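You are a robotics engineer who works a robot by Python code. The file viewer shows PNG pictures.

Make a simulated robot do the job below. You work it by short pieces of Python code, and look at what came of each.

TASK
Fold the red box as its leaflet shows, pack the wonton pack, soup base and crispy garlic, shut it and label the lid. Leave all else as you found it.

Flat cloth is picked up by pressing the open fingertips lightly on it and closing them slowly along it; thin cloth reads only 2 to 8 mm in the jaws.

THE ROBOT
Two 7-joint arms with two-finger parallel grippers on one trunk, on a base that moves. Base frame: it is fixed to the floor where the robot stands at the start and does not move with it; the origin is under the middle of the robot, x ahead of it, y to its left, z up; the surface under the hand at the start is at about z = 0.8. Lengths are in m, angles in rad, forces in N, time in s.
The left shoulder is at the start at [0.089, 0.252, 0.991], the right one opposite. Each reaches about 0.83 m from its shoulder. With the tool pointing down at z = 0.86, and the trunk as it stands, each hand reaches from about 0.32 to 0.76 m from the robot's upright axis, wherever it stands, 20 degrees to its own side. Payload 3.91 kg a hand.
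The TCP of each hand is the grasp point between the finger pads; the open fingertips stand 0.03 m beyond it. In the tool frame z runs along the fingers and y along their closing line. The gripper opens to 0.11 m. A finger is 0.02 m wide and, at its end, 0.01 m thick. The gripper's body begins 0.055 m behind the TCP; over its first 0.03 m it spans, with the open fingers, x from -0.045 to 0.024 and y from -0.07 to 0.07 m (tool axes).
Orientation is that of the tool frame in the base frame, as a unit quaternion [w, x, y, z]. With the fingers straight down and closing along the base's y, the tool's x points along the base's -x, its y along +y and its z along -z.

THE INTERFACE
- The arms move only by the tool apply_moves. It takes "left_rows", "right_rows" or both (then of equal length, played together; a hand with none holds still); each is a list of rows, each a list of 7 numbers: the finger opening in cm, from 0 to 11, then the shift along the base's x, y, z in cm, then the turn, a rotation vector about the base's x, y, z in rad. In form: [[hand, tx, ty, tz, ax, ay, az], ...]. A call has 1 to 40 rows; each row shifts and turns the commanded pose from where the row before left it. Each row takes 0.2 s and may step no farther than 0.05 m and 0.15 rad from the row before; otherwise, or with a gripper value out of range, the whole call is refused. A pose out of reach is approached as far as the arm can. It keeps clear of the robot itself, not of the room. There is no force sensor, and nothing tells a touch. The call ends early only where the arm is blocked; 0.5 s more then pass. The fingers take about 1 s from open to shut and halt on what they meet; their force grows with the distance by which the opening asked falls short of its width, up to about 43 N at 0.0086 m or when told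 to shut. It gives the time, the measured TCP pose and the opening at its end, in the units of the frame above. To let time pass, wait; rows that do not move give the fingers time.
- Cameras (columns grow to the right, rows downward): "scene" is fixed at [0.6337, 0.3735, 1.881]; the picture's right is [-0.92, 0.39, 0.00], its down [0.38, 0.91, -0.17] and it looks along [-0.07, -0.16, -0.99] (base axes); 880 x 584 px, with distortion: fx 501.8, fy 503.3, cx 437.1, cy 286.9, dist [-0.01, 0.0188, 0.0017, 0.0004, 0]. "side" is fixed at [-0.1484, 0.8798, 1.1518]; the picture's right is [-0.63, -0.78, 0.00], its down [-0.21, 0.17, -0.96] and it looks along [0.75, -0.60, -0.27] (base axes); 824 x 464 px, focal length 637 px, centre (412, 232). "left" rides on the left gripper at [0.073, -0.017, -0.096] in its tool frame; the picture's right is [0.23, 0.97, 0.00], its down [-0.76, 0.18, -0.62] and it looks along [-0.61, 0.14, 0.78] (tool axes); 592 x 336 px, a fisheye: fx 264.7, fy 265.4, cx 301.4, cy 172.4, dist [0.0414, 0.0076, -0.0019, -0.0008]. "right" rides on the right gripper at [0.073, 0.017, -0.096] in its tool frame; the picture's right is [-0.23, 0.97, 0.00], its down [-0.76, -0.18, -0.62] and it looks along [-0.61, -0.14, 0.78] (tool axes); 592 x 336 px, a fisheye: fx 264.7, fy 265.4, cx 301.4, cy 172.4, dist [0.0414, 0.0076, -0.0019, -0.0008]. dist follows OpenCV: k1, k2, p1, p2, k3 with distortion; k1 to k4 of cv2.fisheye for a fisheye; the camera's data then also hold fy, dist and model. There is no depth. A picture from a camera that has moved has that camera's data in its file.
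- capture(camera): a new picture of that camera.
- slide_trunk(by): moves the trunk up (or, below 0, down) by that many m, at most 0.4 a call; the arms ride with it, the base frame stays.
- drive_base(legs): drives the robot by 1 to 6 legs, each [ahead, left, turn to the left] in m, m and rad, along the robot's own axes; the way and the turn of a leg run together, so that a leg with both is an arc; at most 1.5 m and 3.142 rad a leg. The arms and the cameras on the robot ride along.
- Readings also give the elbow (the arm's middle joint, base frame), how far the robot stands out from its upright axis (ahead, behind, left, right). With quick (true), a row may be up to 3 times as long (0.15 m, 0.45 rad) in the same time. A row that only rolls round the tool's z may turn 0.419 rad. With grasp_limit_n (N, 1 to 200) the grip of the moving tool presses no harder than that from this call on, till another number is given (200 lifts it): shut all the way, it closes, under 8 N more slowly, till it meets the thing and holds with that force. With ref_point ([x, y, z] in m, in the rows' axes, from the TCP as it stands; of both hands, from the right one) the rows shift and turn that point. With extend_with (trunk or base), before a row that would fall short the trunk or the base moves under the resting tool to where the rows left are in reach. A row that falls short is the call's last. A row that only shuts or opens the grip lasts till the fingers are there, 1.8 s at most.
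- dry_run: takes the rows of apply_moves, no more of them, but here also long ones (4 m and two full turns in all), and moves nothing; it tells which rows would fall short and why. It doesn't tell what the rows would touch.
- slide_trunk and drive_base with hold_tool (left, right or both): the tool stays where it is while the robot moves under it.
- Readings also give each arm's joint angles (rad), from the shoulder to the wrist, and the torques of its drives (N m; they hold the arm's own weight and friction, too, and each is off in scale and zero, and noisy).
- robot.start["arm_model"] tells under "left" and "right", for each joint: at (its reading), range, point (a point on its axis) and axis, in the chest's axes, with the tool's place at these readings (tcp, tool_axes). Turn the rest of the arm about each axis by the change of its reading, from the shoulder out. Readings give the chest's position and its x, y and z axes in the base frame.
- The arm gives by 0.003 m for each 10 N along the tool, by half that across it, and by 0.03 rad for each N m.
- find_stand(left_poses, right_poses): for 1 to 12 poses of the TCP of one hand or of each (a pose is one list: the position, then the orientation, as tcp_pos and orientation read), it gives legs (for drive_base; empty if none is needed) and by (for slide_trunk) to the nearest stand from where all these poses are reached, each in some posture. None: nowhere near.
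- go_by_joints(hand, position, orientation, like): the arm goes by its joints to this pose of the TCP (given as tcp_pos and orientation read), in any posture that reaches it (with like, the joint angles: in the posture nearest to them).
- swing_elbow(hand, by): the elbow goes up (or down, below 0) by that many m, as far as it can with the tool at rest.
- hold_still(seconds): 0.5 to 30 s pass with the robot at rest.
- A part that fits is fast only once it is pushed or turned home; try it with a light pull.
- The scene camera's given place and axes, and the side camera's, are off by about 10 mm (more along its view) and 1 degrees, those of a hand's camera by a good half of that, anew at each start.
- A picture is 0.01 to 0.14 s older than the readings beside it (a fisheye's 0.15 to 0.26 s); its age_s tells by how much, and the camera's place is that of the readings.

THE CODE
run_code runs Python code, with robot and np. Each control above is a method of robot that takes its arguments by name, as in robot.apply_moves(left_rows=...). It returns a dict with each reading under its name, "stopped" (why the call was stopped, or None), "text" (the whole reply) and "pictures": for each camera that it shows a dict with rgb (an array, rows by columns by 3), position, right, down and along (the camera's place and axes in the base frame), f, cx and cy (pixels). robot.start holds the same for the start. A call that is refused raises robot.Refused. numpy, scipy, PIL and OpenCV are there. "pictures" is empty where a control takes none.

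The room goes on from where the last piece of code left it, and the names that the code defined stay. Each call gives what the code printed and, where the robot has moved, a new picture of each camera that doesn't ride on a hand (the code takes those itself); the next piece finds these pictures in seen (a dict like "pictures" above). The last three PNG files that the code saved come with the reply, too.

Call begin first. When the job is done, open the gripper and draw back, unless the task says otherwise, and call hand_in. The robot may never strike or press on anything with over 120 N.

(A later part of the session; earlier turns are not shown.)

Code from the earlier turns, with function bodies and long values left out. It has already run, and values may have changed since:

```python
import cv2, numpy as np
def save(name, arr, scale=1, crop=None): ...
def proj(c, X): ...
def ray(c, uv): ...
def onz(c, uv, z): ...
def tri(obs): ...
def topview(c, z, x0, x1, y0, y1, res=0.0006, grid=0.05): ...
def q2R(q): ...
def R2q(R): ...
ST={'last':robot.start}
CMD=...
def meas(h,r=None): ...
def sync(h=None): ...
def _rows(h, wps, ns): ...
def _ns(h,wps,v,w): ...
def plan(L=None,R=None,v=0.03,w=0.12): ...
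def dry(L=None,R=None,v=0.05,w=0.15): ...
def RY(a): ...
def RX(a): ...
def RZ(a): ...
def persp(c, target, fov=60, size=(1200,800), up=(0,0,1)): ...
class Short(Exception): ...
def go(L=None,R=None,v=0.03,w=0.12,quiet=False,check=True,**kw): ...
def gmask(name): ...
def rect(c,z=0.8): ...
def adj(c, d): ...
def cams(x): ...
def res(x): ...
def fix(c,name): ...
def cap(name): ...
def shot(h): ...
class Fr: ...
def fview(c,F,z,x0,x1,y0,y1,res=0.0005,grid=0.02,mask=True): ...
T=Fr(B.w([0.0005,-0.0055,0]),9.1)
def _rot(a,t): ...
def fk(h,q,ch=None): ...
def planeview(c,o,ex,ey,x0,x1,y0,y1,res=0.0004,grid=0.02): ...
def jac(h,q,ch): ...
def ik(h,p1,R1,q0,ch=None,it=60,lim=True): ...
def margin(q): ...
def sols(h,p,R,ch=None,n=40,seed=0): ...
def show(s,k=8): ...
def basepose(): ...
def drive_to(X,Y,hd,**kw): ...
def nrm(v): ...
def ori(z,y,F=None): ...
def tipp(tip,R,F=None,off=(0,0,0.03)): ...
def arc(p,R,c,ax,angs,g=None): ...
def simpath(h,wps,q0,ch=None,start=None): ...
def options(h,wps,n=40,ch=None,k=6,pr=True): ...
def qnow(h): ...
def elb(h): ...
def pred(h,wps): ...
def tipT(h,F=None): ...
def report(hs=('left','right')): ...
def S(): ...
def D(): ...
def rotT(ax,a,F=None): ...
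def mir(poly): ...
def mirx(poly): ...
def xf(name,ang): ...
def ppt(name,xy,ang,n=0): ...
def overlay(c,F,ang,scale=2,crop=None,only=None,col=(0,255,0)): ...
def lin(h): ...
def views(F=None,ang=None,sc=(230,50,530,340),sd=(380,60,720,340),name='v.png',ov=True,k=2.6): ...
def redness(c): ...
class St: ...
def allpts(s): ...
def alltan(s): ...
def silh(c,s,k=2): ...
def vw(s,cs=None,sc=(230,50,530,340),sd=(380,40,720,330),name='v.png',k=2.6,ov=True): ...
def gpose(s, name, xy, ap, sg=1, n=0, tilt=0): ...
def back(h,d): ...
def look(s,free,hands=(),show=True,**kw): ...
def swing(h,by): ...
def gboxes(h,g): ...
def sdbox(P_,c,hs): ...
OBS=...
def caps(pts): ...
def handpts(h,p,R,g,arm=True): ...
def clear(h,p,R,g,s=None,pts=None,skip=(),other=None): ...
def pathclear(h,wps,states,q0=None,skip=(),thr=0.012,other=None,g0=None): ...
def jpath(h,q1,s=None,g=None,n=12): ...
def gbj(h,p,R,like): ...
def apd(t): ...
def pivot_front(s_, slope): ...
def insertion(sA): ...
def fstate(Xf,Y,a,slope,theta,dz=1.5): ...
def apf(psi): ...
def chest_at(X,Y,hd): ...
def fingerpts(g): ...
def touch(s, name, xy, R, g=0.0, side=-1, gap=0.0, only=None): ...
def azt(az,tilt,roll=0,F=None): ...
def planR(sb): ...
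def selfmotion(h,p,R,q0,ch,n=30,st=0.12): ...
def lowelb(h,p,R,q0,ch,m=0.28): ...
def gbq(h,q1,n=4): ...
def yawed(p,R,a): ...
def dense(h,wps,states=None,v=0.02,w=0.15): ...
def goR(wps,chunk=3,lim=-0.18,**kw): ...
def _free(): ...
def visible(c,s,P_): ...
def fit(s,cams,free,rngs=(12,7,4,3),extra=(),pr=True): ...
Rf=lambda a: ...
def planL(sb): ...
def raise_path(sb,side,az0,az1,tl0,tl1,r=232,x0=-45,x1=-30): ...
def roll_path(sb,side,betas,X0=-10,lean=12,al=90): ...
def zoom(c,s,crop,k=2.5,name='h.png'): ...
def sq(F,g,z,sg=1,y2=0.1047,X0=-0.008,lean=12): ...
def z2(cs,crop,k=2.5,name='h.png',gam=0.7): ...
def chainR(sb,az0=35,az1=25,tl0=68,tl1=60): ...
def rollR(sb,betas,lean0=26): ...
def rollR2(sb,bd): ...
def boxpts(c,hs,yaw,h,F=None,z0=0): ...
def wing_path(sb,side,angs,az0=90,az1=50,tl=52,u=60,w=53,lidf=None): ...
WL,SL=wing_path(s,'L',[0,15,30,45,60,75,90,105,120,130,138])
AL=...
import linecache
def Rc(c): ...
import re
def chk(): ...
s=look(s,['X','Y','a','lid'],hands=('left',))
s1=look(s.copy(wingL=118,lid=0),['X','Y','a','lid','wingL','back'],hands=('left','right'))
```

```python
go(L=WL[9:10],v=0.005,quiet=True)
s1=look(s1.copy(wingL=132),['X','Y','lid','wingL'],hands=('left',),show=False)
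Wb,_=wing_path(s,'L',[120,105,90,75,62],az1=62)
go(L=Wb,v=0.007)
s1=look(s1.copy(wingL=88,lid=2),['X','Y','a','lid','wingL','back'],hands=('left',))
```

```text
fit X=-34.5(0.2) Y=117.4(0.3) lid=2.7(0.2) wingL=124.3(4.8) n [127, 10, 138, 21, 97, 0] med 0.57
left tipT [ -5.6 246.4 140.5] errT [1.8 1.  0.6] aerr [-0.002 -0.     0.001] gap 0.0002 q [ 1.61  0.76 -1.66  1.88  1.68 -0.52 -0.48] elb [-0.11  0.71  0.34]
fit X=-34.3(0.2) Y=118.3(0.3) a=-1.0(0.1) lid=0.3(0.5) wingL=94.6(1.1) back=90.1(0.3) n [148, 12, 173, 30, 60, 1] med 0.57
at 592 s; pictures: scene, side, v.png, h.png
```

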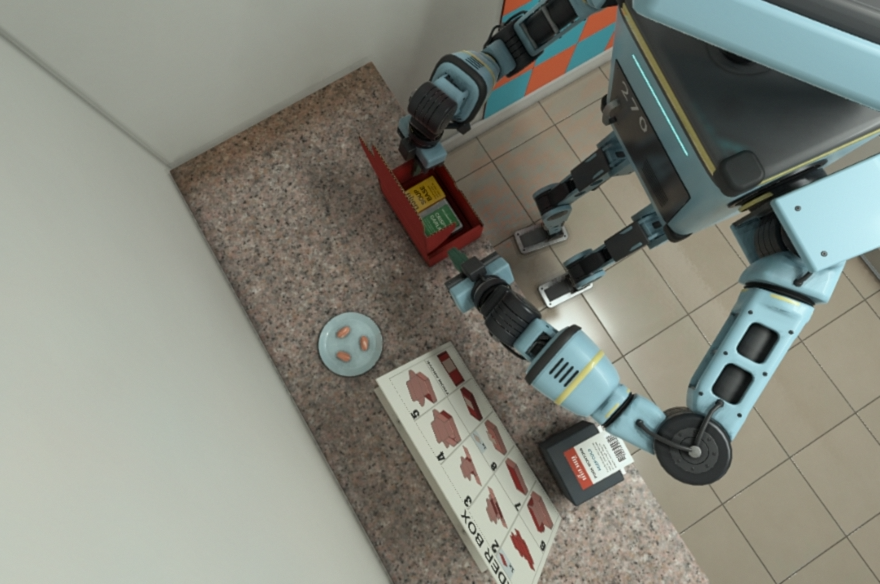

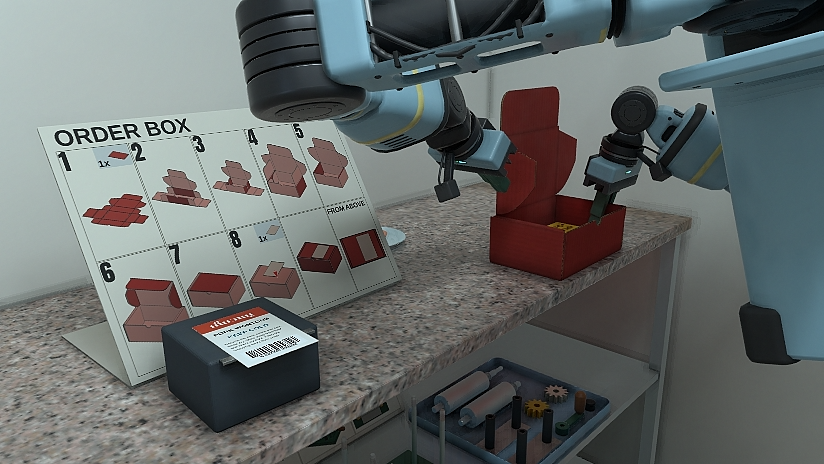

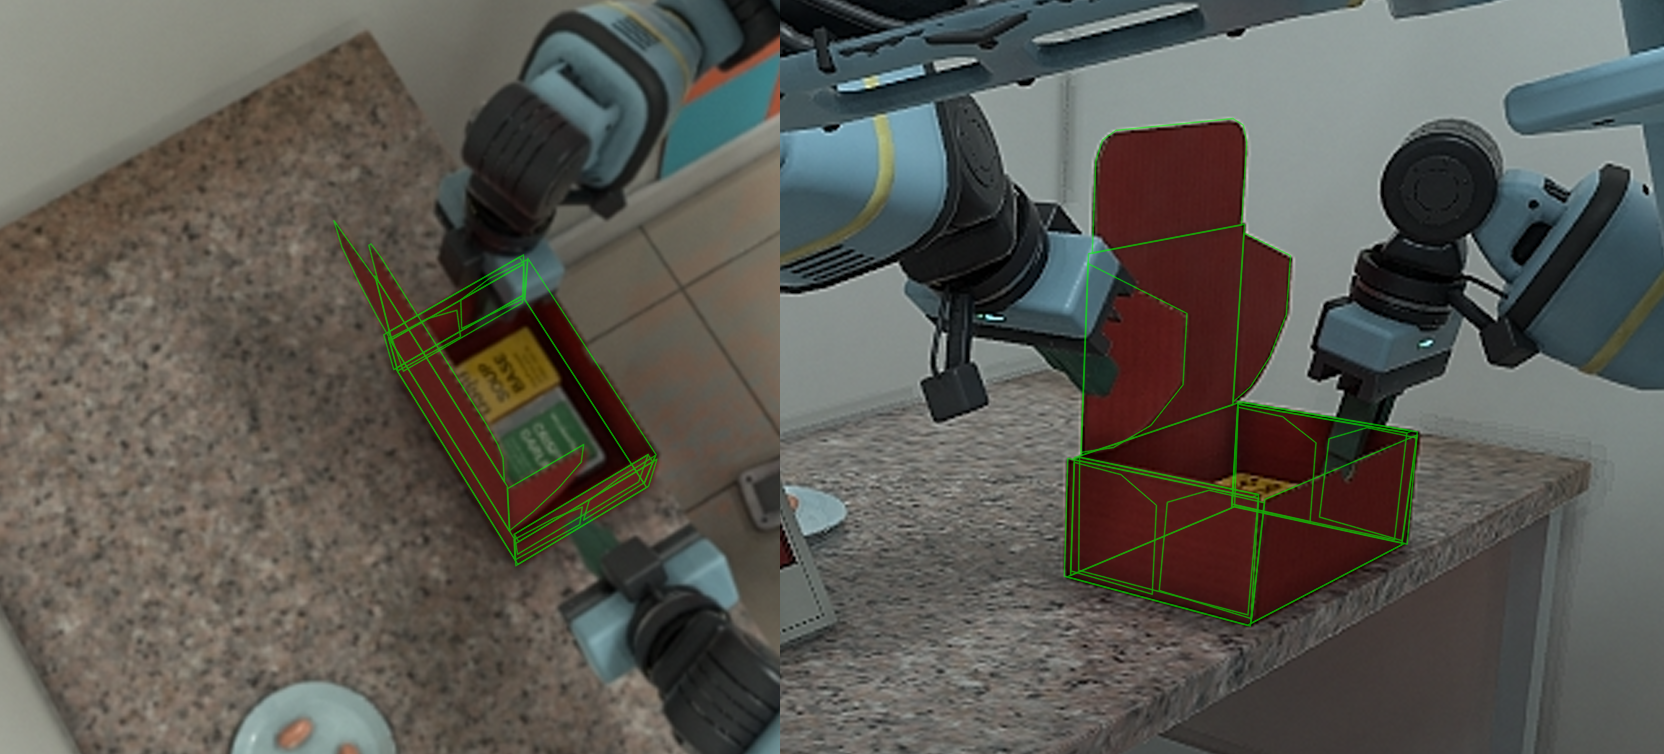

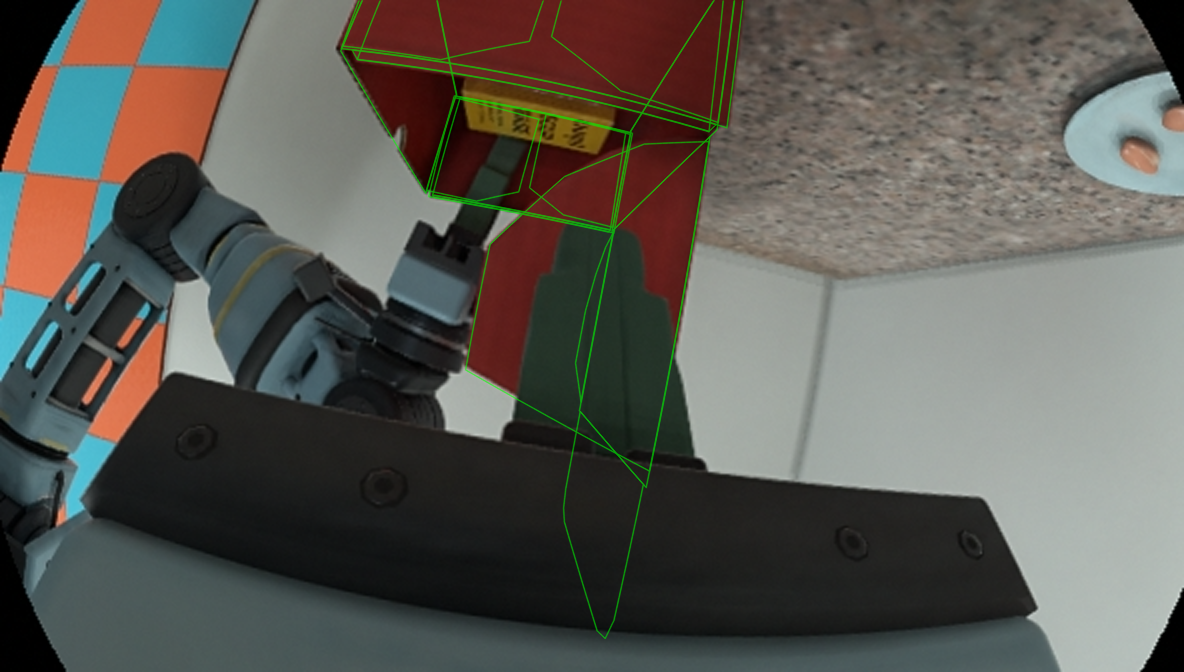

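```python
s=s.copy(X=-34.6,Y=118.3,a=-0.8,wingL=94.5,back=90,lid=0.3); F=s.F
def GLd(sb): return gpose(sb,'front',(-65-52,53),apf(42),sg=1)
pG,RG=GLd(s)
print('cam side',np.round(F.R.inv().apply(RG.apply([1,0,0])),2))
pc_,Rc_=CMD['left']['p'],CMD['left']['R']
AL=[(pc_+F.R.apply([-0.05,0.01,0]),Rc_,2.0),(pG-RG.apply([0,0,0.07]),RG,2.0),(pG,RG,2.0)]
q=pathclear('left',*dense('left',AL,s),thr=0.02)
for Yb,Xb in ((230,-35),(260,-40)):
    sb=s.copy(Y=Yb,X=Xb,a=0); print('Y',Yb)
    pG2,RG2=GLd(sb); pathclear('left',[(pG2,RG2,0)],sb,q0=q,thr=0.015,skip=[('f','front'),('F','front')])
    for sg in (1,-1):
      for t in (70,60):
        Wt=[gpose(sb.copy(tuck=a),'tuck',(270+42,-88+24),apd(t+0) if False else (-np.cos(np.radians(t)),np.sin(np.radians(t))),sg=sg)+(0,) for a in range(0,108,15)]
        print(' sg',sg,'t',t); options('right',Wt,k=3)
```

```text
cam side [ 0.03  0.74 -0.67]
left margin 0.38 qend [ 1.48  0.47 -1.75  1.94  0.9  -0.66  0.23] elb [-0.09  0.62  0.29] minY 0.62 | close: F+/topL 5@9, F+/inL 5@9, f+/topL 5@8, f+/inL 5@8, rail/wingL 8@10, F+/earFL 9@9, f+/earFL 9@8, f-/front 10@10, F-/front 10@10, f+/front 10@9, F+/front 10@10, F+/outL 10@9, f+/outL 10@8, f+/goods 12@10
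Y 230
left margin 0.37 qend [ 1.51  0.81 -1.83  2.14  0.94 -0.56  0.1 ] elb [-0.13  0.72  0.32] minY 0.72 | close: F+/topL 5@0, F+/inL 5@0, F-/topL 7@0, F-/inL 7@0, rail/wingL 8@0, F+/earFL 9@0, F-/earFL 9@0, F+/outL 10@0, F-/outL 10@0
 sg 1 t 70
True 15 m0.67 [ 1.28  0.57 -0.87  1.46 -1.02  1.23  1.98] -> [ 0.61  0.46 -0.4   1.71 -1.08  0.96 -0.03] elb [-0.25 -0.15  0.26] [-0.38 -0.11  0.13] minY -0.18 minZ 0.13 j2 0.46
True 15 m0.63 [ 1.94  0.67 -1.94  1.46 -0.11  0.91  1.42] -> [ 0.97  0.79 -1.05  1.71 -0.32  0.64 -0.55] elb [-0.23 -0.18  0.42] [-0.35 -0.2   0.22] minY -0.23 minZ 0.22 j2 0.67
True 15 m0.61 [ 1.15  0.45 -0.61  1.46 -1.24  1.39  2.06] -> [ 0.56  0.32 -0.25  1.71 -1.24  1.1   0.04] elb [-0.25 -0.12  0.23] [-0.38 -0.07  0.11] minY -0.14 minZ 0.11 j2 0.32
 sg 1 t 60
True 15 m0.52 [ 1.24  0.47 -0.68  1.5  -1.34  1.43  2.16] -> [ 0.47  0.37 -0.3   1.83 -1.22  0.84  0.02] elb [-0.24 -0.13  0.25] [-0.42 -0.08  0.11] minY -0.16 minZ 0.11 j2 0.37
True 15 m0.48 [ 2.1   0.62 -2.08  1.5  -0.17  0.86  1.52] -> [ 0.71  0.72 -0.77  1.83 -0.57  0.5  -0.41] elb [-0.22 -0.17  0.46] [-0.39 -0.17  0.18] minY -0.24 minZ 0.18 j2 0.62
True 15 m0.23 [ 1.09  0.18 -0.26  1.5  -1.68  1.77  2.18] -> [ 0.42  0.1  -0.05  1.83 -1.48  1.13  0.1 ] elb [-0.23 -0.05  0.2 ] [-0.41  0.    0.09] minY -0.06 minZ 0.09 j2 0.10
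 sg -1 t 70
True 15 m0.67 [ 1.28  0.57 -0.87  1.46  2.11 -1.23  1.98] -> [ 0.61  0.45 -0.4   1.71  2.06 -0.96 -0.03] elb [-0.25 -0.15  0.26] [-0.38 -0.11  0.13] minY -0.18 minZ 0.13 j2 0.45
True 15 m0.61 [ 1.15  0.45 -0.61  1.46  1.91 -1.39  2.06] -> [ 0.56  0.32 -0.25  1.71  1.9  -1.1   0.04] elb [-0.25 -0.12  0.23] [-0.38 -0.07  0.11] minY -0.14 minZ 0.11 j2 0.32
True 15 m0.38 [ 1.56  0.69 -1.34  1.46  2.48 -1.03  1.78] -> [ 0.73  0.64 -0.67  1.71  2.36 -0.78 -0.21] elb [-0.24 -0.18  0.33] [-0.37 -0.16  0.17] minY -0.22 minZ 0.17 j2 0.64
 sg -1 t 60
True 15 m0.52 [ 1.59  0.67 -1.29  1.5   2.26 -1.09  1.98] -> [ 0.57  0.57 -0.54  1.83  2.21 -0.63 -0.14] elb [-0.24 -0.18  0.34] [-0.4  -0.14  0.14] minY -0.23 minZ 0.14 j2 0.57
True 15 m0.52 [ 1.21  0.44 -0.62  1.5   1.76 -1.47  2.17] -> [ 0.46  0.34 -0.27  1.83  1.88 -0.87  0.04] elb [-0.24 -0.12  0.24] [-0.42 -0.07  0.1 ] minY -0.15 minZ 0.10 j2 0.34
True 15 m0.13 [ 1.07  0.09 -0.14  1.5   1.35 -1.88  2.16] -> [ 0.42  0.01  0.02  1.83  1.6  -1.22  0.11] elb [-0.23 -0.02  0.19] [-0.41  0.03  0.09] minY -0.02 minZ 0.09 j2 0.01
Y 260
left margin 0.33 qend [ 1.53  0.9  -1.87  2.19  0.96 -0.52  0.04] elb [-0.14  0.75  0.33] minY 0.75 | close: F+/topL 5@0, F+/inL 5@0, F-/topL 7@0, F-/inL 7@0, rail/wingL 8@0, F+/earFL 9@0, F-/earFL 9@0, F+/outL 10@0, F-/outL 10@0
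 sg 1 t 70
True 15 m0.63 [ 1.15  0.42 -0.65  1.5  -1.26  1.33  2.1 ] -> [ 0.55  0.32 -0.33  1.75 -1.26  1.02  0.05] elb [-0.25 -0.11  0.22] [-0.39 -0.06  0.11] minY -0.13 minZ 0.11 j2 0.32
True 15 m0.63 [ 1.28  0.54 -0.9   1.5  -1.06  1.17  2.03] -> [ 0.61  0.44 -0.47  1.75 -1.12  0.88 -0.02] elb [-0.25 -0.15  0.26] [-0.38 -0.1   0.13] minY -0.17 minZ 0.13 j2 0.44
True 15 m0.62 [ 1.95  0.63 -1.94  1.5  -0.1   0.83  1.43] -> [ 0.93  0.73 -1.01  1.75 -0.44  0.58 -0.47] elb [-0.22 -0.17  0.42] [-0.34 -0.18  0.21] minY -0.22 minZ 0.21 j2 0.63
 sg 1 t 60
True 15 m0.49 [ 1.24  0.44 -0.72  1.54 -1.36  1.38  2.21] -> [ 0.48  0.39 -0.41  1.86 -1.23  0.72  0.02] elb [-0.24 -0.12  0.25] [-0.41 -0.08  0.11] minY -0.15 minZ 0.11 j2 0.39
True 15 m0.48 [ 2.11  0.57 -2.09  1.54 -0.15  0.78  1.54] -> [ 0.66  0.63 -0.74  1.86 -0.77  0.46 -0.27] elb [-0.21 -0.16  0.47] [-0.39 -0.15  0.16] minY -0.23 minZ 0.16 j2 0.57
True 15 m0.29 [ 1.08  0.17 -0.32  1.54 -1.69  1.72  2.23] -> [ 0.4   0.14 -0.17  1.86 -1.48  1.01  0.11] elb [-0.23 -0.04  0.2 ] [-0.42 -0.    0.09] minY -0.05 minZ 0.09 j2 0.14
 sg -1 t 70
True 15 m0.63 [ 1.14  0.41 -0.63  1.5   1.86 -1.35  2.11] -> [ 0.55  0.31 -0.32  1.75  1.87 -1.03  0.05] elb [-0.25 -0.11  0.22] [-0.39 -0.06  0.11] minY -0.13 minZ 0.11 j2 0.31
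True 15 m0.46 [ 1.52  0.64 -1.29  1.5   2.4  -0.98  1.86] -> [ 0.71  0.57 -0.66  1.75  2.24 -0.74 -0.14] elb [-0.24 -0.17  0.32] [-0.37 -0.14  0.15] minY -0.20 minZ 0.15 j2 0.57
True 15 m0.16 [ 0.99 -0.02 -0.05  1.5   1.35 -1.85  2.12] -> [ 0.5  -0.06  0.03  1.75  1.54 -1.42  0.11] elb [-0.24  0.02  0.17] [-0.38  0.05  0.09] minY 0.02 minZ 0.09 j2 -0.06
 sg -1 t 60
True 15 m0.49 [ 1.56  0.62 -1.25  1.54  2.17 -1.06  2.07] -> [ 0.57  0.53 -0.58  1.86  2.12 -0.57 -0.09] elb [-0.23 -0.17  0.33] [-0.4  -0.12  0.13] minY -0.22 minZ 0.13 j2 0.53
True 15 m0.49 [ 1.2   0.39 -0.64  1.54  1.71 -1.44  2.22] -> [ 0.47  0.35 -0.37  1.86  1.86 -0.77  0.05] elb [-0.24 -0.11  0.23] [-0.42 -0.07  0.1 ] minY -0.13 minZ 0.10 j2 0.35
True 15 m0.14 [ 1.04  0.03 -0.16  1.54  1.29 -1.87  2.2 ] -> [ 0.39  0.01 -0.06  1.86  1.57 -1.14  0.11] elb [-0.23  0.    0.19] [-0.42  0.04  0.08] minY -0.00 minZ 0.08 j2 0.01
at 592 s; pictures: none, as the robot has not moved
```

```python
go(L=AL[:2],v=0.025,quiet=True)
s=look(s,['X','Y','a','front','wingL'],hands=('left','right'),show=False)
pG,RG=GLd(s)
go(L=[(pG-RG.apply([0,0,0.065]),RG,1.8),(pG,RG,1.8)],v=0.012)
go(L=[(pG,RG,0.8)],quiet=True); go(L=[(pG,RG,0)],quiet=True,grasp_limit_n=200); ST['last']=robot.hold_still(seconds=0.5)
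p,R=CMD['right']['p'].copy(),CMD['right']['R']; F=s.F
go(R=[(p,R,2.6)],quiet=True,grasp_limit_n=200)
R2=azt(0,28,0,F)
goR([(tipp([-0.022,-0.1,0.06],azt(0,18,0,F),F),azt(0,18,0,F),2.6),(tipp([-0.03,-0.1,0.105],R2,F),R2,2.6)],v=0.02,chunk=2)
s=look(s,['X','Y','a','front','back','wingL'],hands=('left','right')); report()
```

```text
fit X=-35.1(0.2) Y=119.3(0.2) a=-0.8(0.1) front=87.4(0.3) wingL=93.3(1.6) n [145, 11, 142, 23, 98, 12, 30, 6] med 0.52
left tipT [-100.1  175.    53.9] errT [1.6 1.7 0.7] aerr [0.001 0.002 0.001] gap 0.0182 q [ 1.47  0.48 -1.75  1.94  0.91 -0.66  0.22] elb [-0.09  0.62  0.29]
right tipT [-65.8  19.7 102.9] errT [ 0.8 -0.1 -2. ] aerr [0.    0.005 0.003] gap 0.026 q [ 0.53  0.38 -0.32  2.26  0.34 -1.84  0.39] elb [-0.4  -0.08  0.12]
fit X=-35.0(0.2) Y=119.5(0.2) a=-0.9(0.1) front=88.5(0.3) back=89.7(0.1) wingL=93.8(0.8) n [142, 12, 122, 15, 87, 6, 75, 12] med 0.57
left tipT [-99.2 174.1  53.9] errT [2.5 0.9 0.7] aerr [-0.001  0.002  0.003] gap 0.0027 q [ 1.47  0.48 -1.75  1.94  0.91 -0.66  0.22] elb [-0.09  0.62  0.29]
right tipT [-65.6  20.  102.7] errT [ 1.   0.2 -2.2] aerr [0.    0.005 0.005] gap 0.026 q [ 0.53  0.38 -0.32  2.26  0.34 -1.84  0.39] elb [-0.4  -0.08  0.12]
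at 601 s; pictures: scene, side, v.png, h.png
```

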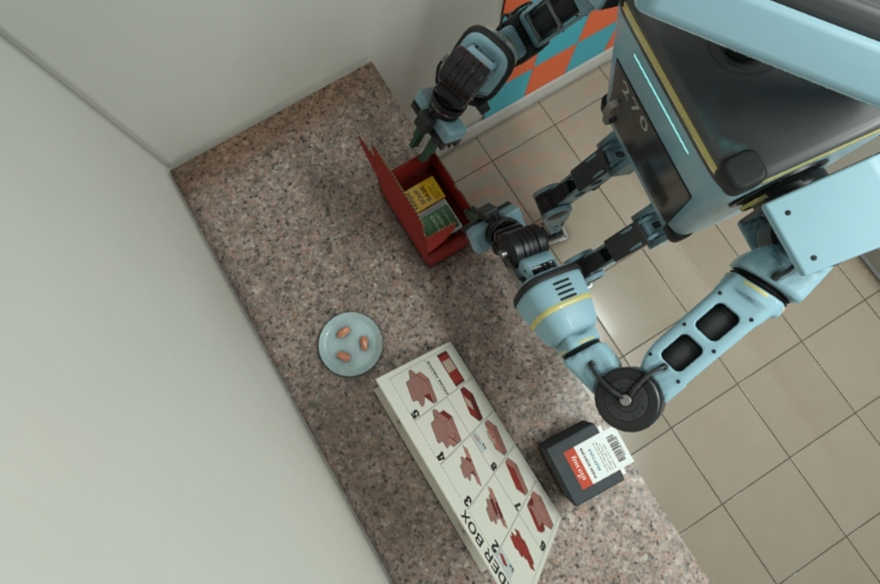

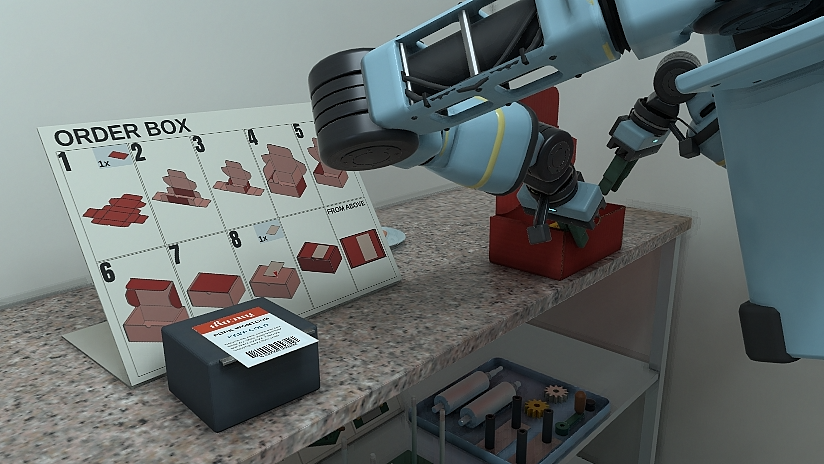

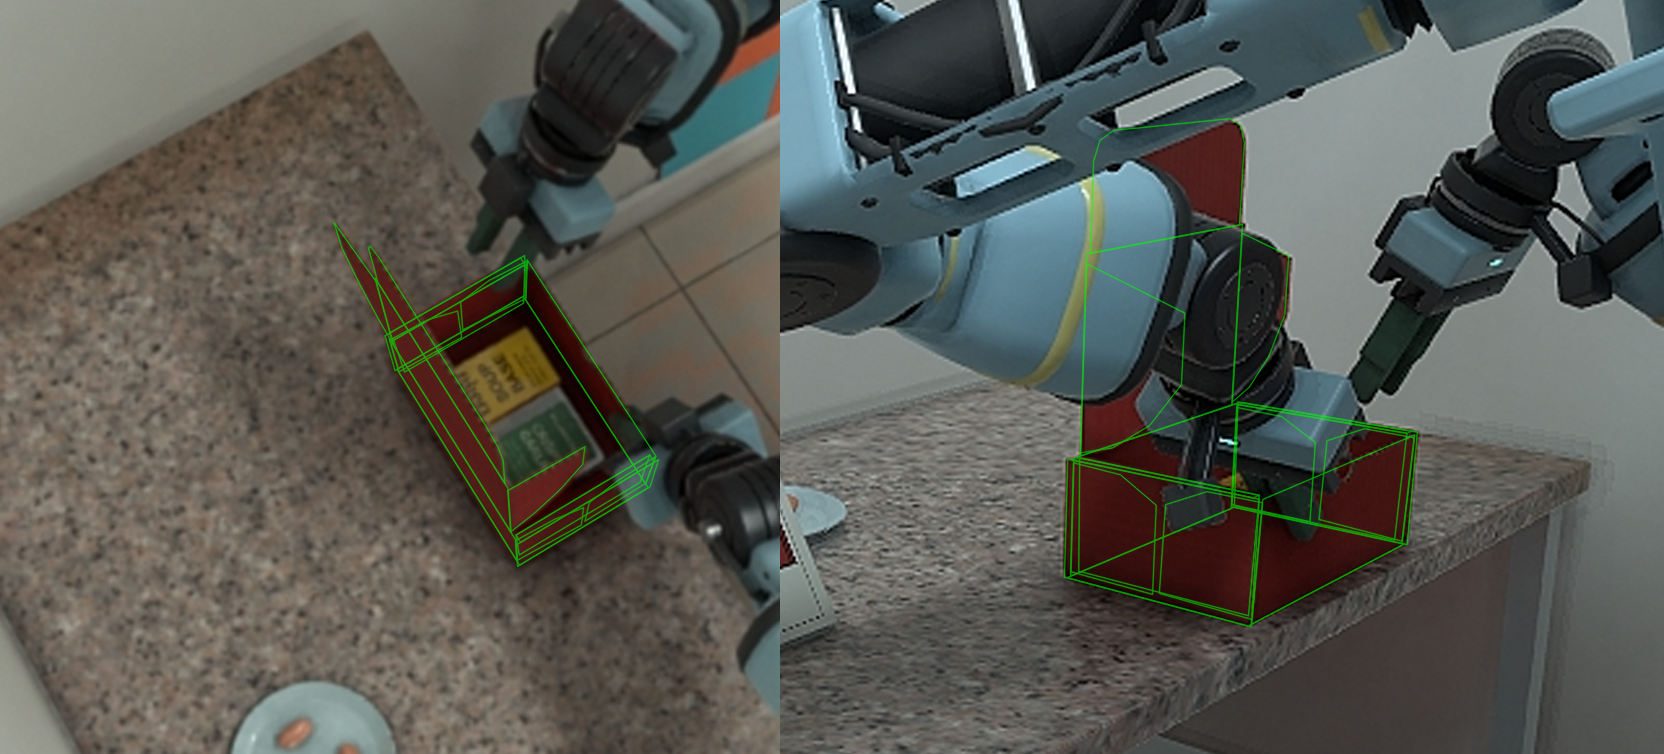

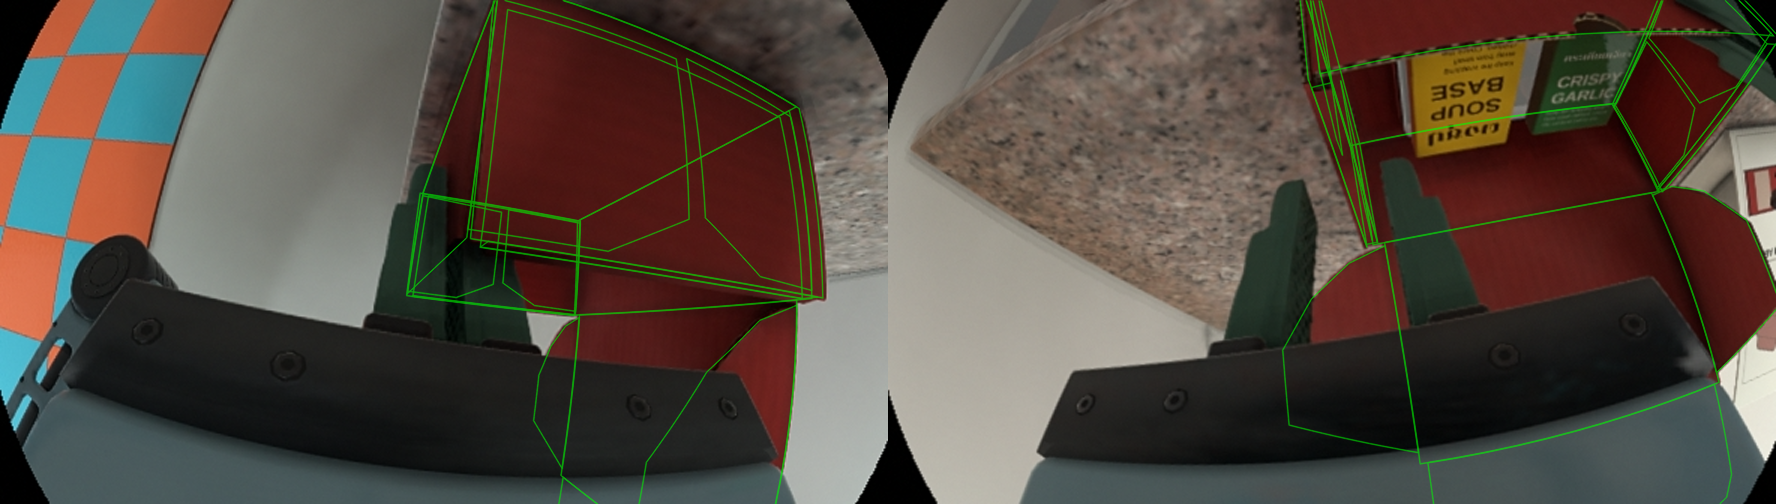

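```python
p,R=CMD['left']['p'].copy(),CMD['left']['R']
go(L=[(p+T.R.apply([0.0,0.14,0.0003]),R,0)],v=0.012)
drive_to(-0.49,0.37,-9.2,hold_tool='left'); report()
s=look(s.copy(Y=s.d['Y']+140),['X','Y','a','front','back','lid','wingL'],hands=('left','right'))
OBS['goods']=boxpts((-0.001,0),(0.044,0.067),0,0.013,s.F,z0=0.0235)
```

```text
left tipT [-99.5 312.1  53.2] errT [ 2.2 -1.2 -0.3] aerr [0.002 0.001 0.002] gap 0.0027 q [ 1.54  0.89 -1.87  2.15  1.05 -0.51 -0.04] elb [-0.14  0.75  0.33]
None (array([-0.491,  0.371]), np.float64(-9.4))
left tipT [-100.4  313.3   53.4] errT [0. 0. 0.] aerr [0. 0. 0.] gap 0.0027 q [ 1.54  0.68 -1.82  2.02  1.04 -0.56  0.05] elb [-0.12  0.75  0.32]
right tipT [-87.5  88.1 103.7] errT [0. 0. 0.] aerr [0. 0. 0.] gap 0.026 q [ 0.54  0.38 -0.32  2.27  0.34 -1.85  0.39] elb [-0.41 -0.02  0.12]
fit X=-34.1(0.3) Y=256.5(0.2) a=-1.0(0.1) front=88.1(0.4) back=90.0(0.4) lid=0.1(0.6) wingL=97.1(2.0) n [138, 14, 139, 19, 84, 8, 53, 17] med 0.75
at 606 s; pictures: scene, side, v.png, h.png
```

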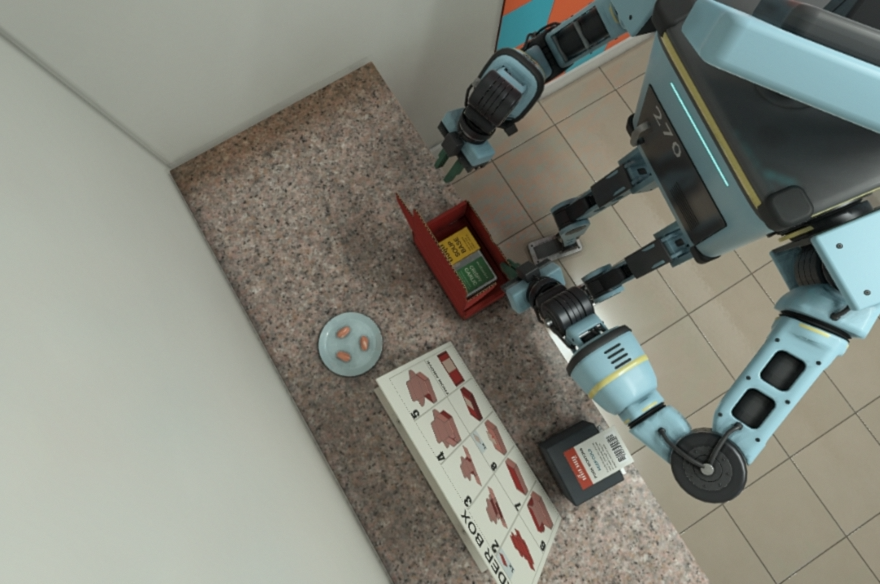

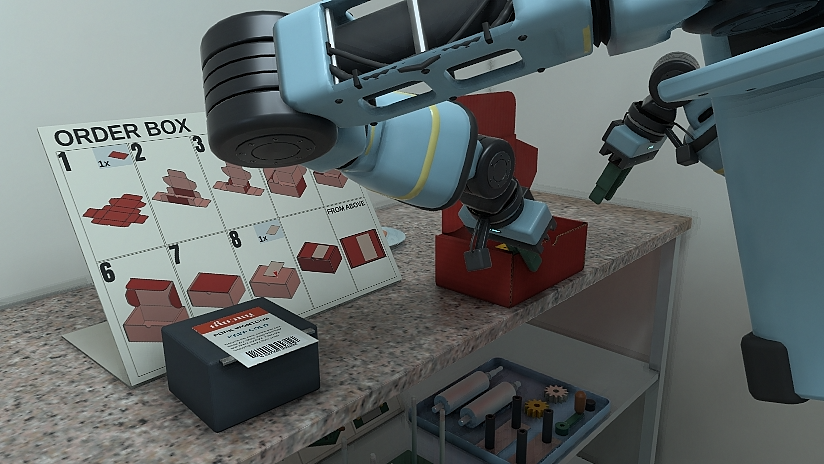

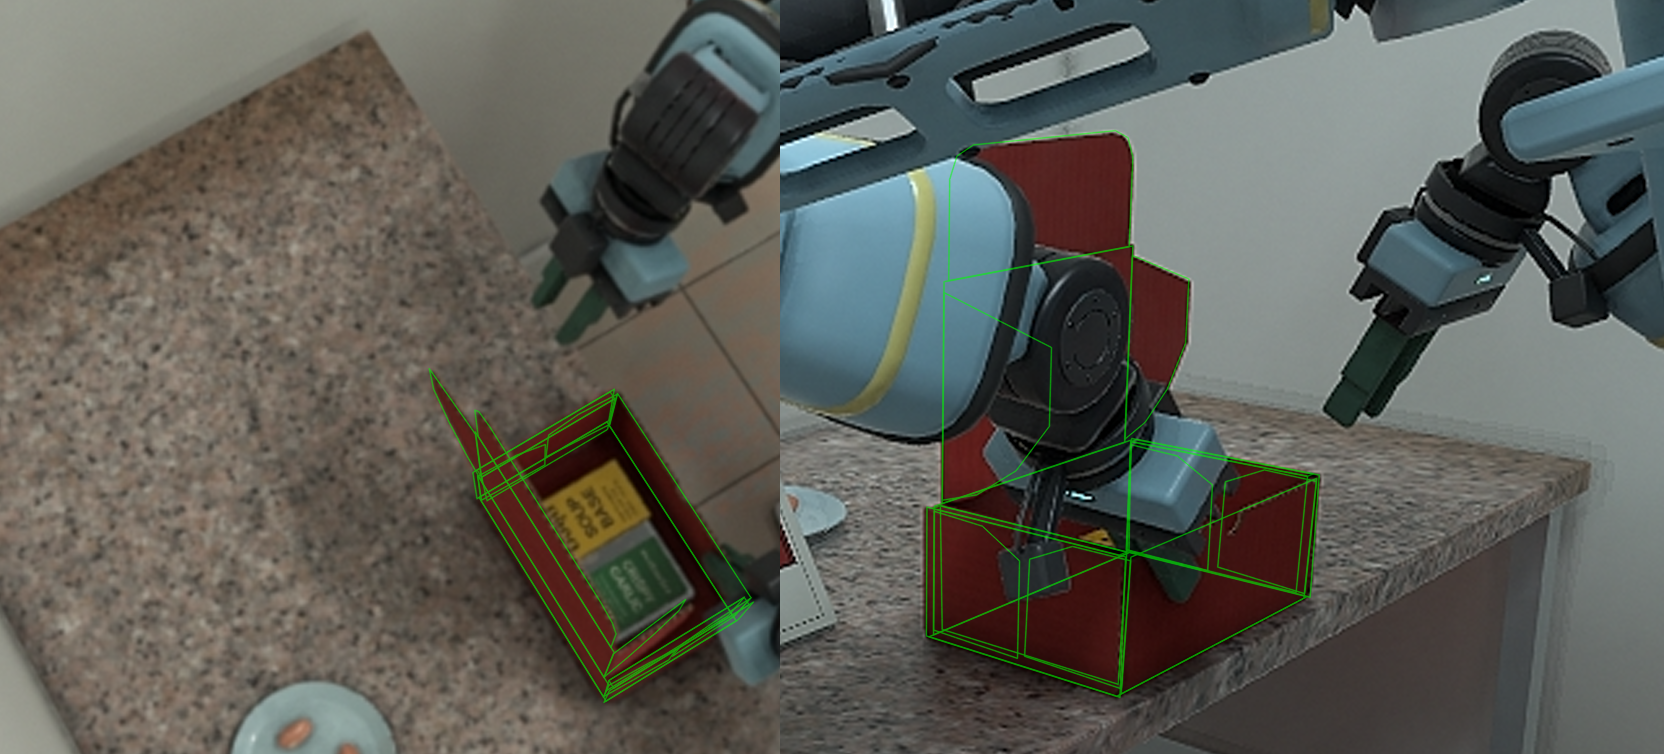

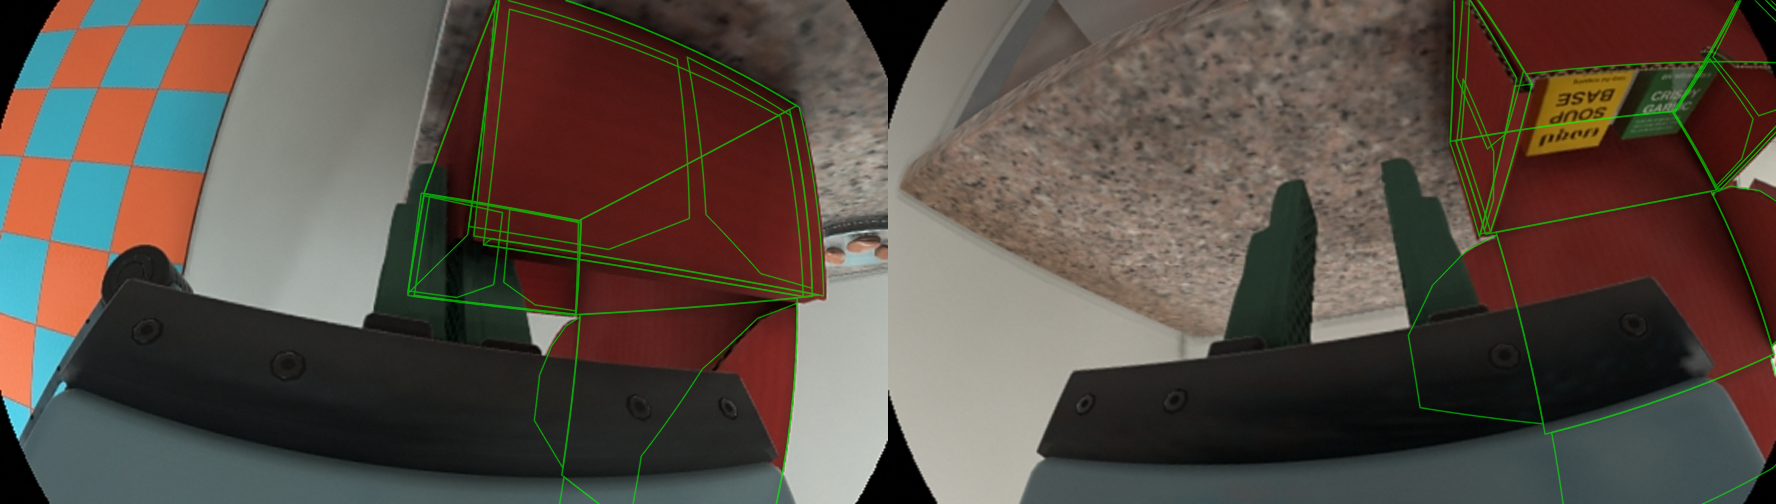

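```python
s=s.copy(wingL=94.5); F=s.F
def GT(sb,t=68): return gpose(sb,'tuck',(270+40,-88+25),(-np.cos(np.radians(t)),np.sin(np.radians(t))),sg=-1)
pT,RT=GT(s)
Rm=azt(45,48,0,F)
AT=[(tipp([-0.04,-0.19,0.19],Rm,F),Rm,2.5),(pT-RT.apply([0,0,0.06]),RT,2.5),(pT,RT,2.5)]
oth=handpts('left',*meas('left'),0.3)
q=pathclear('right',*dense('right',AT,s),thr=0.02,other=oth)
St_=[s.copy(tuck=a) for a in (0,10,20,30,45,60,75,90,100,107)]
Wt=[GT(x)+(0,) for x in St_]
q=pathclear('right',Wt,St_,q0=q,thr=0.02,other=oth,skip=[('f','tuck'),('F','tuck')])
goR(AT[:2],v=0.03)
s=look(s,['X','Y','a','back','lid'],hands=('right',))
```

```text
right margin 0.00 qend [ 1.09  0.13 -0.07  1.33  1.45 -1.85  2.04] elb [-0.25  0.03  0.2 ] minY -0.09 | close: f-/tuck 12@26, f+/tuck 13@27, F-/tuck 13@27, F+/tuck 13@27
right margin 0.16 qend [ 0.59  0.02  0.14  1.61  1.63 -1.47  0.03] elb [-0.38  0.08  0.1 ] minY 0.03 | close: 
right tipT [ 27.4 135.8 269.2] errT [-1.2 -1.   0.5] aerr [ 0.002 -0.001 -0.002] gap 0.0252 q [ 1.2   0.45 -0.38  1.27  1.84 -1.67  2.  ] elb [-0.27 -0.06  0.24]
fit X=-33.4(0.2) Y=257.6(0.3) a=-0.6(0.1) back=88.5(0.2) lid=2.3(0.3) n [147, 11, 150, 16, 189, 16] med 0.65
at 615 s; pictures: scene, side, v.png, h.png
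```

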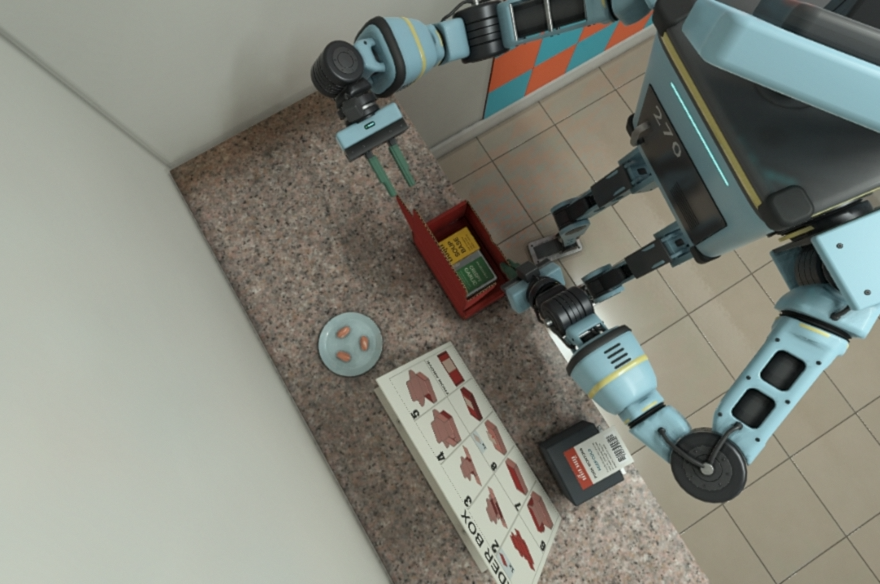

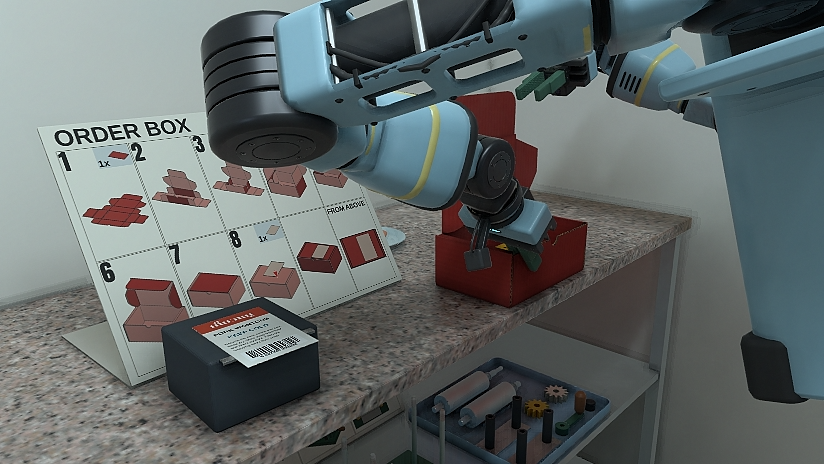

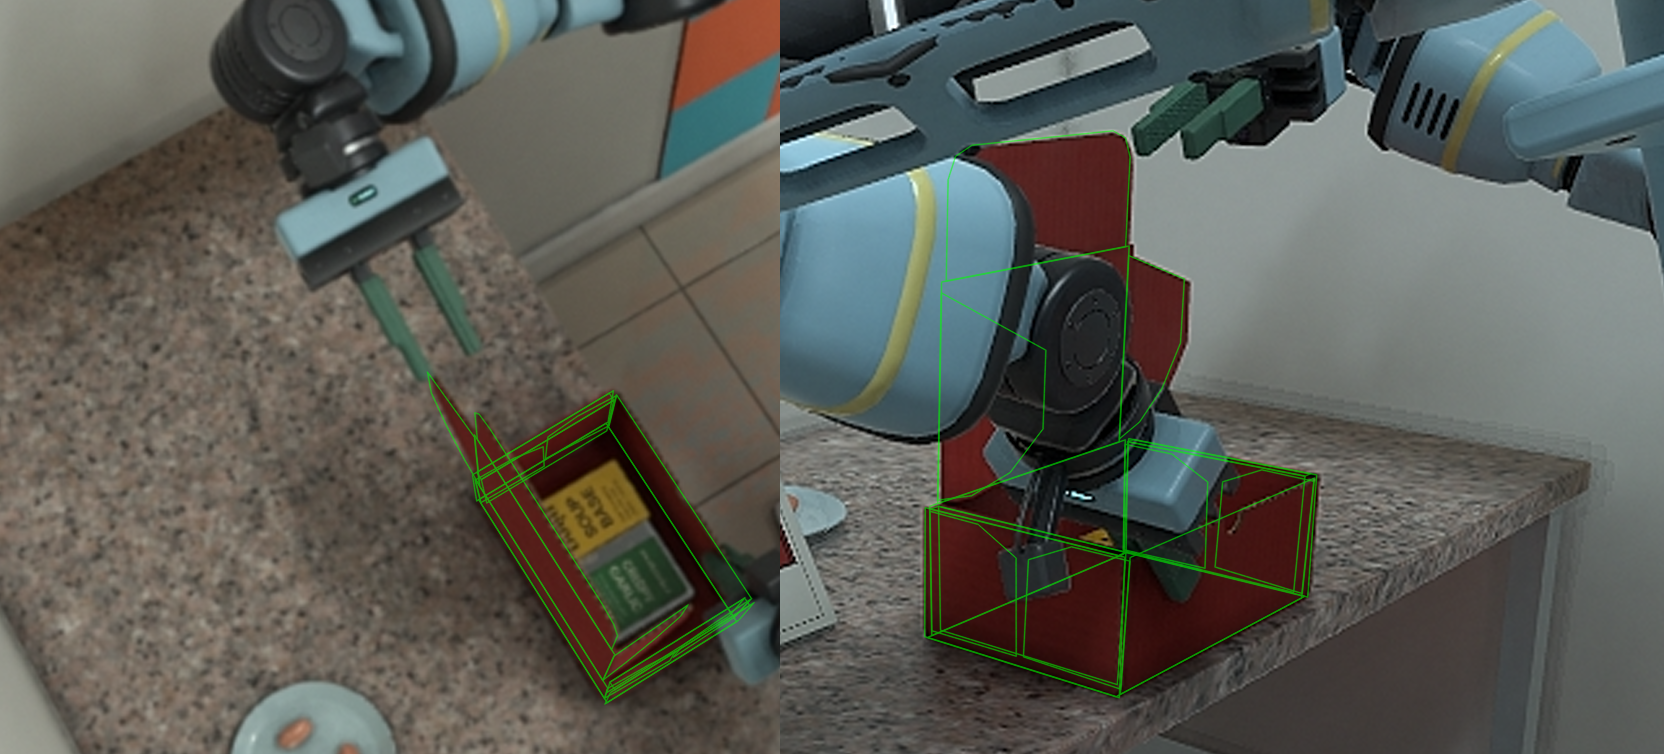

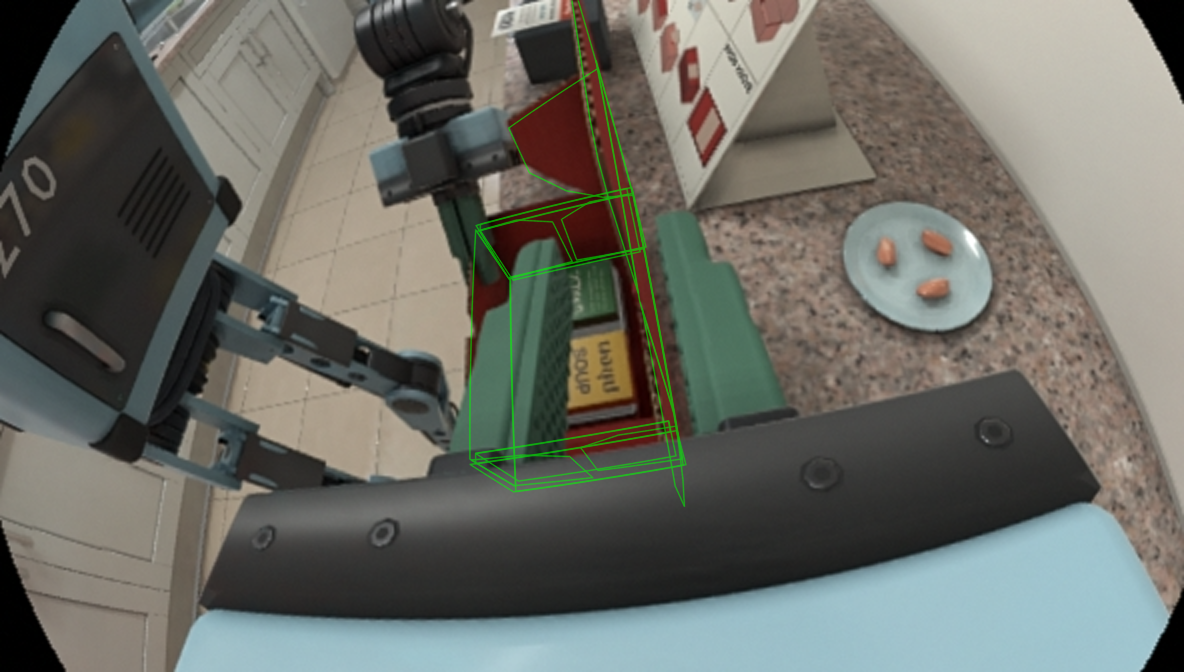

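```python
s=s.copy(X=-33.8,Y=257.3,a=-0.8,back=89.4,lid=1.0); F=s.F
pT,RT=GT(s)
goR([(pT-RT.apply([0,0,0.04]),RT,2.5),(pT,RT,2.5)],v=0.012)
go(R=[(pT,RT,0.9)],quiet=True); go(R=[(pT,RT,0)],quiet=True); ST['last']=robot.hold_still(seconds=0.4); report(['right'])
St_=[s.copy(tuck=a) for a in (10,20,30,40,50,60,70,80,90,100,107)]
Wt=[GT(x)+(0,) for x in St_]
goR(Wt[:5],v=0.02,w=0.07)
s1=look(St_[4],['X','Y','lid','tuck'],hands=('right',),show=False)
goR(Wt[5:],v=0.02,w=0.07)
s1=look(St_[-1],['X','Y','a','lid','tuck'],hands=('right',))
```

```text
right tipT [ 31.1 194.2 244.9] errT [ 1.   0.8 -1.3] aerr [-0.002  0.003 -0.007] gap 0.0252 q [ 1.15  0.37 -0.43  1.33  1.77 -1.58  2.02] elb [-0.26 -0.04  0.22]
Traceback (most recent call last):
  File "code129", line 5, in <module>
    go(R=[(pT,RT,0.9)],quiet=True); go(R=[(pT,RT,0)],quiet=True); ST['last']=robot.hold_still(seconds=0.4); report(['right'])
                                                                             ~~~~~~~~~~~~~~~~^^^^^^^^^^^^^
Refused: 0.4 is not a number from 0.5 to 30
at 618 s; pictures: scene, side
```

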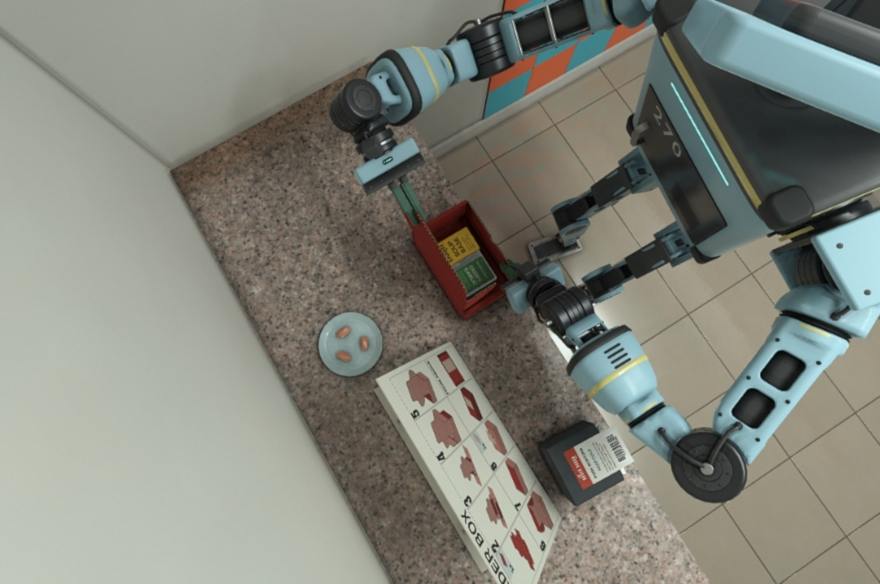

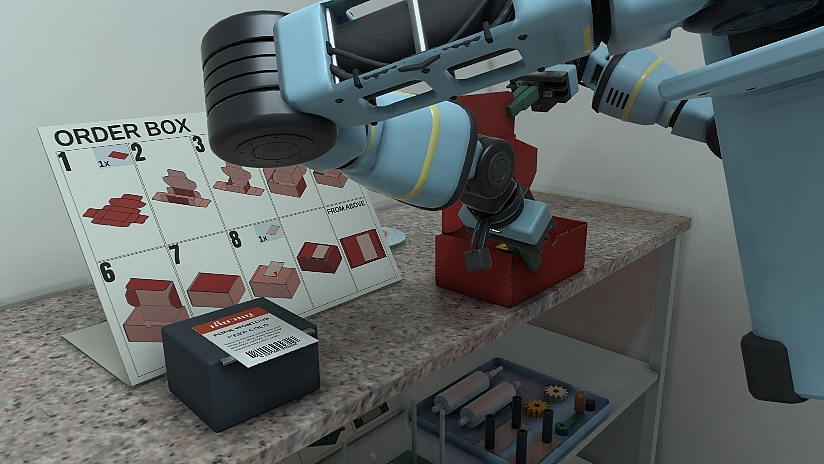

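```python
ST['last']=robot.hold_still(seconds=0.5); report(['right'])
assert 0.0015<ST['last']['right_finger_gap']<0.004
St_=[s.copy(tuck=a) for a in (10,20,30,40,50,60,70,80,90,100,107)]
Wt=[GT(x)+(0,) for x in St_]
goR(Wt[:5],v=0.02,w=0.07)
s1=look(St_[4],['X','Y','lid','tuck'],hands=('right',),show=False)
assert abs(s1.d['tuck']-50)<15
goR(Wt[5:],v=0.02,w=0.07)
s1=look(St_[-1],['X','Y','a','lid','tuck'],hands=('right',))
```

```text
right tipT [ 30.9 194.  245.1] errT [ 1.1  0.6 -1. ] aerr [-0.005  0.004  0.002] gap 0.0021 q [ 1.15  0.37 -0.43  1.32  1.78 -1.58  2.02] elb [-0.26 -0.03  0.23]
right tipT [ -1.3 195.1 232.8] errT [-0.7  1.3  1.1] aerr [0.001 0.005 0.001] gap 0.0021 q [ 0.8   0.42 -0.26  1.72  1.67 -1.29  1.3 ] elb [-0.34 -0.04  0.16]
fit X=-33.9(0.2) Y=258.2(0.3) lid=1.2(0.2) tuck=51.1(0.5) n [139, 24, 142, 19, 97, 3] med 0.64
right tipT [ -6.7 194.4 195.5] errT [1.4 0.5 1.1] aerr [ 0.002 -0.008  0.003] gap 0.0021 q [ 0.58  0.22 -0.07  1.61  1.84 -1.25 -0.02] elb [-0.39  0.02  0.11]
fit X=-33.9(0.2) Y=258.2(0.2) a=-0.7(0.1) lid=3.3(0.3) tuck=104.4(0.3) n [135, 32, 123, 24, 55, 13] med 0.69
at 628 s; pictures: scene, side, v.png, h.png
```

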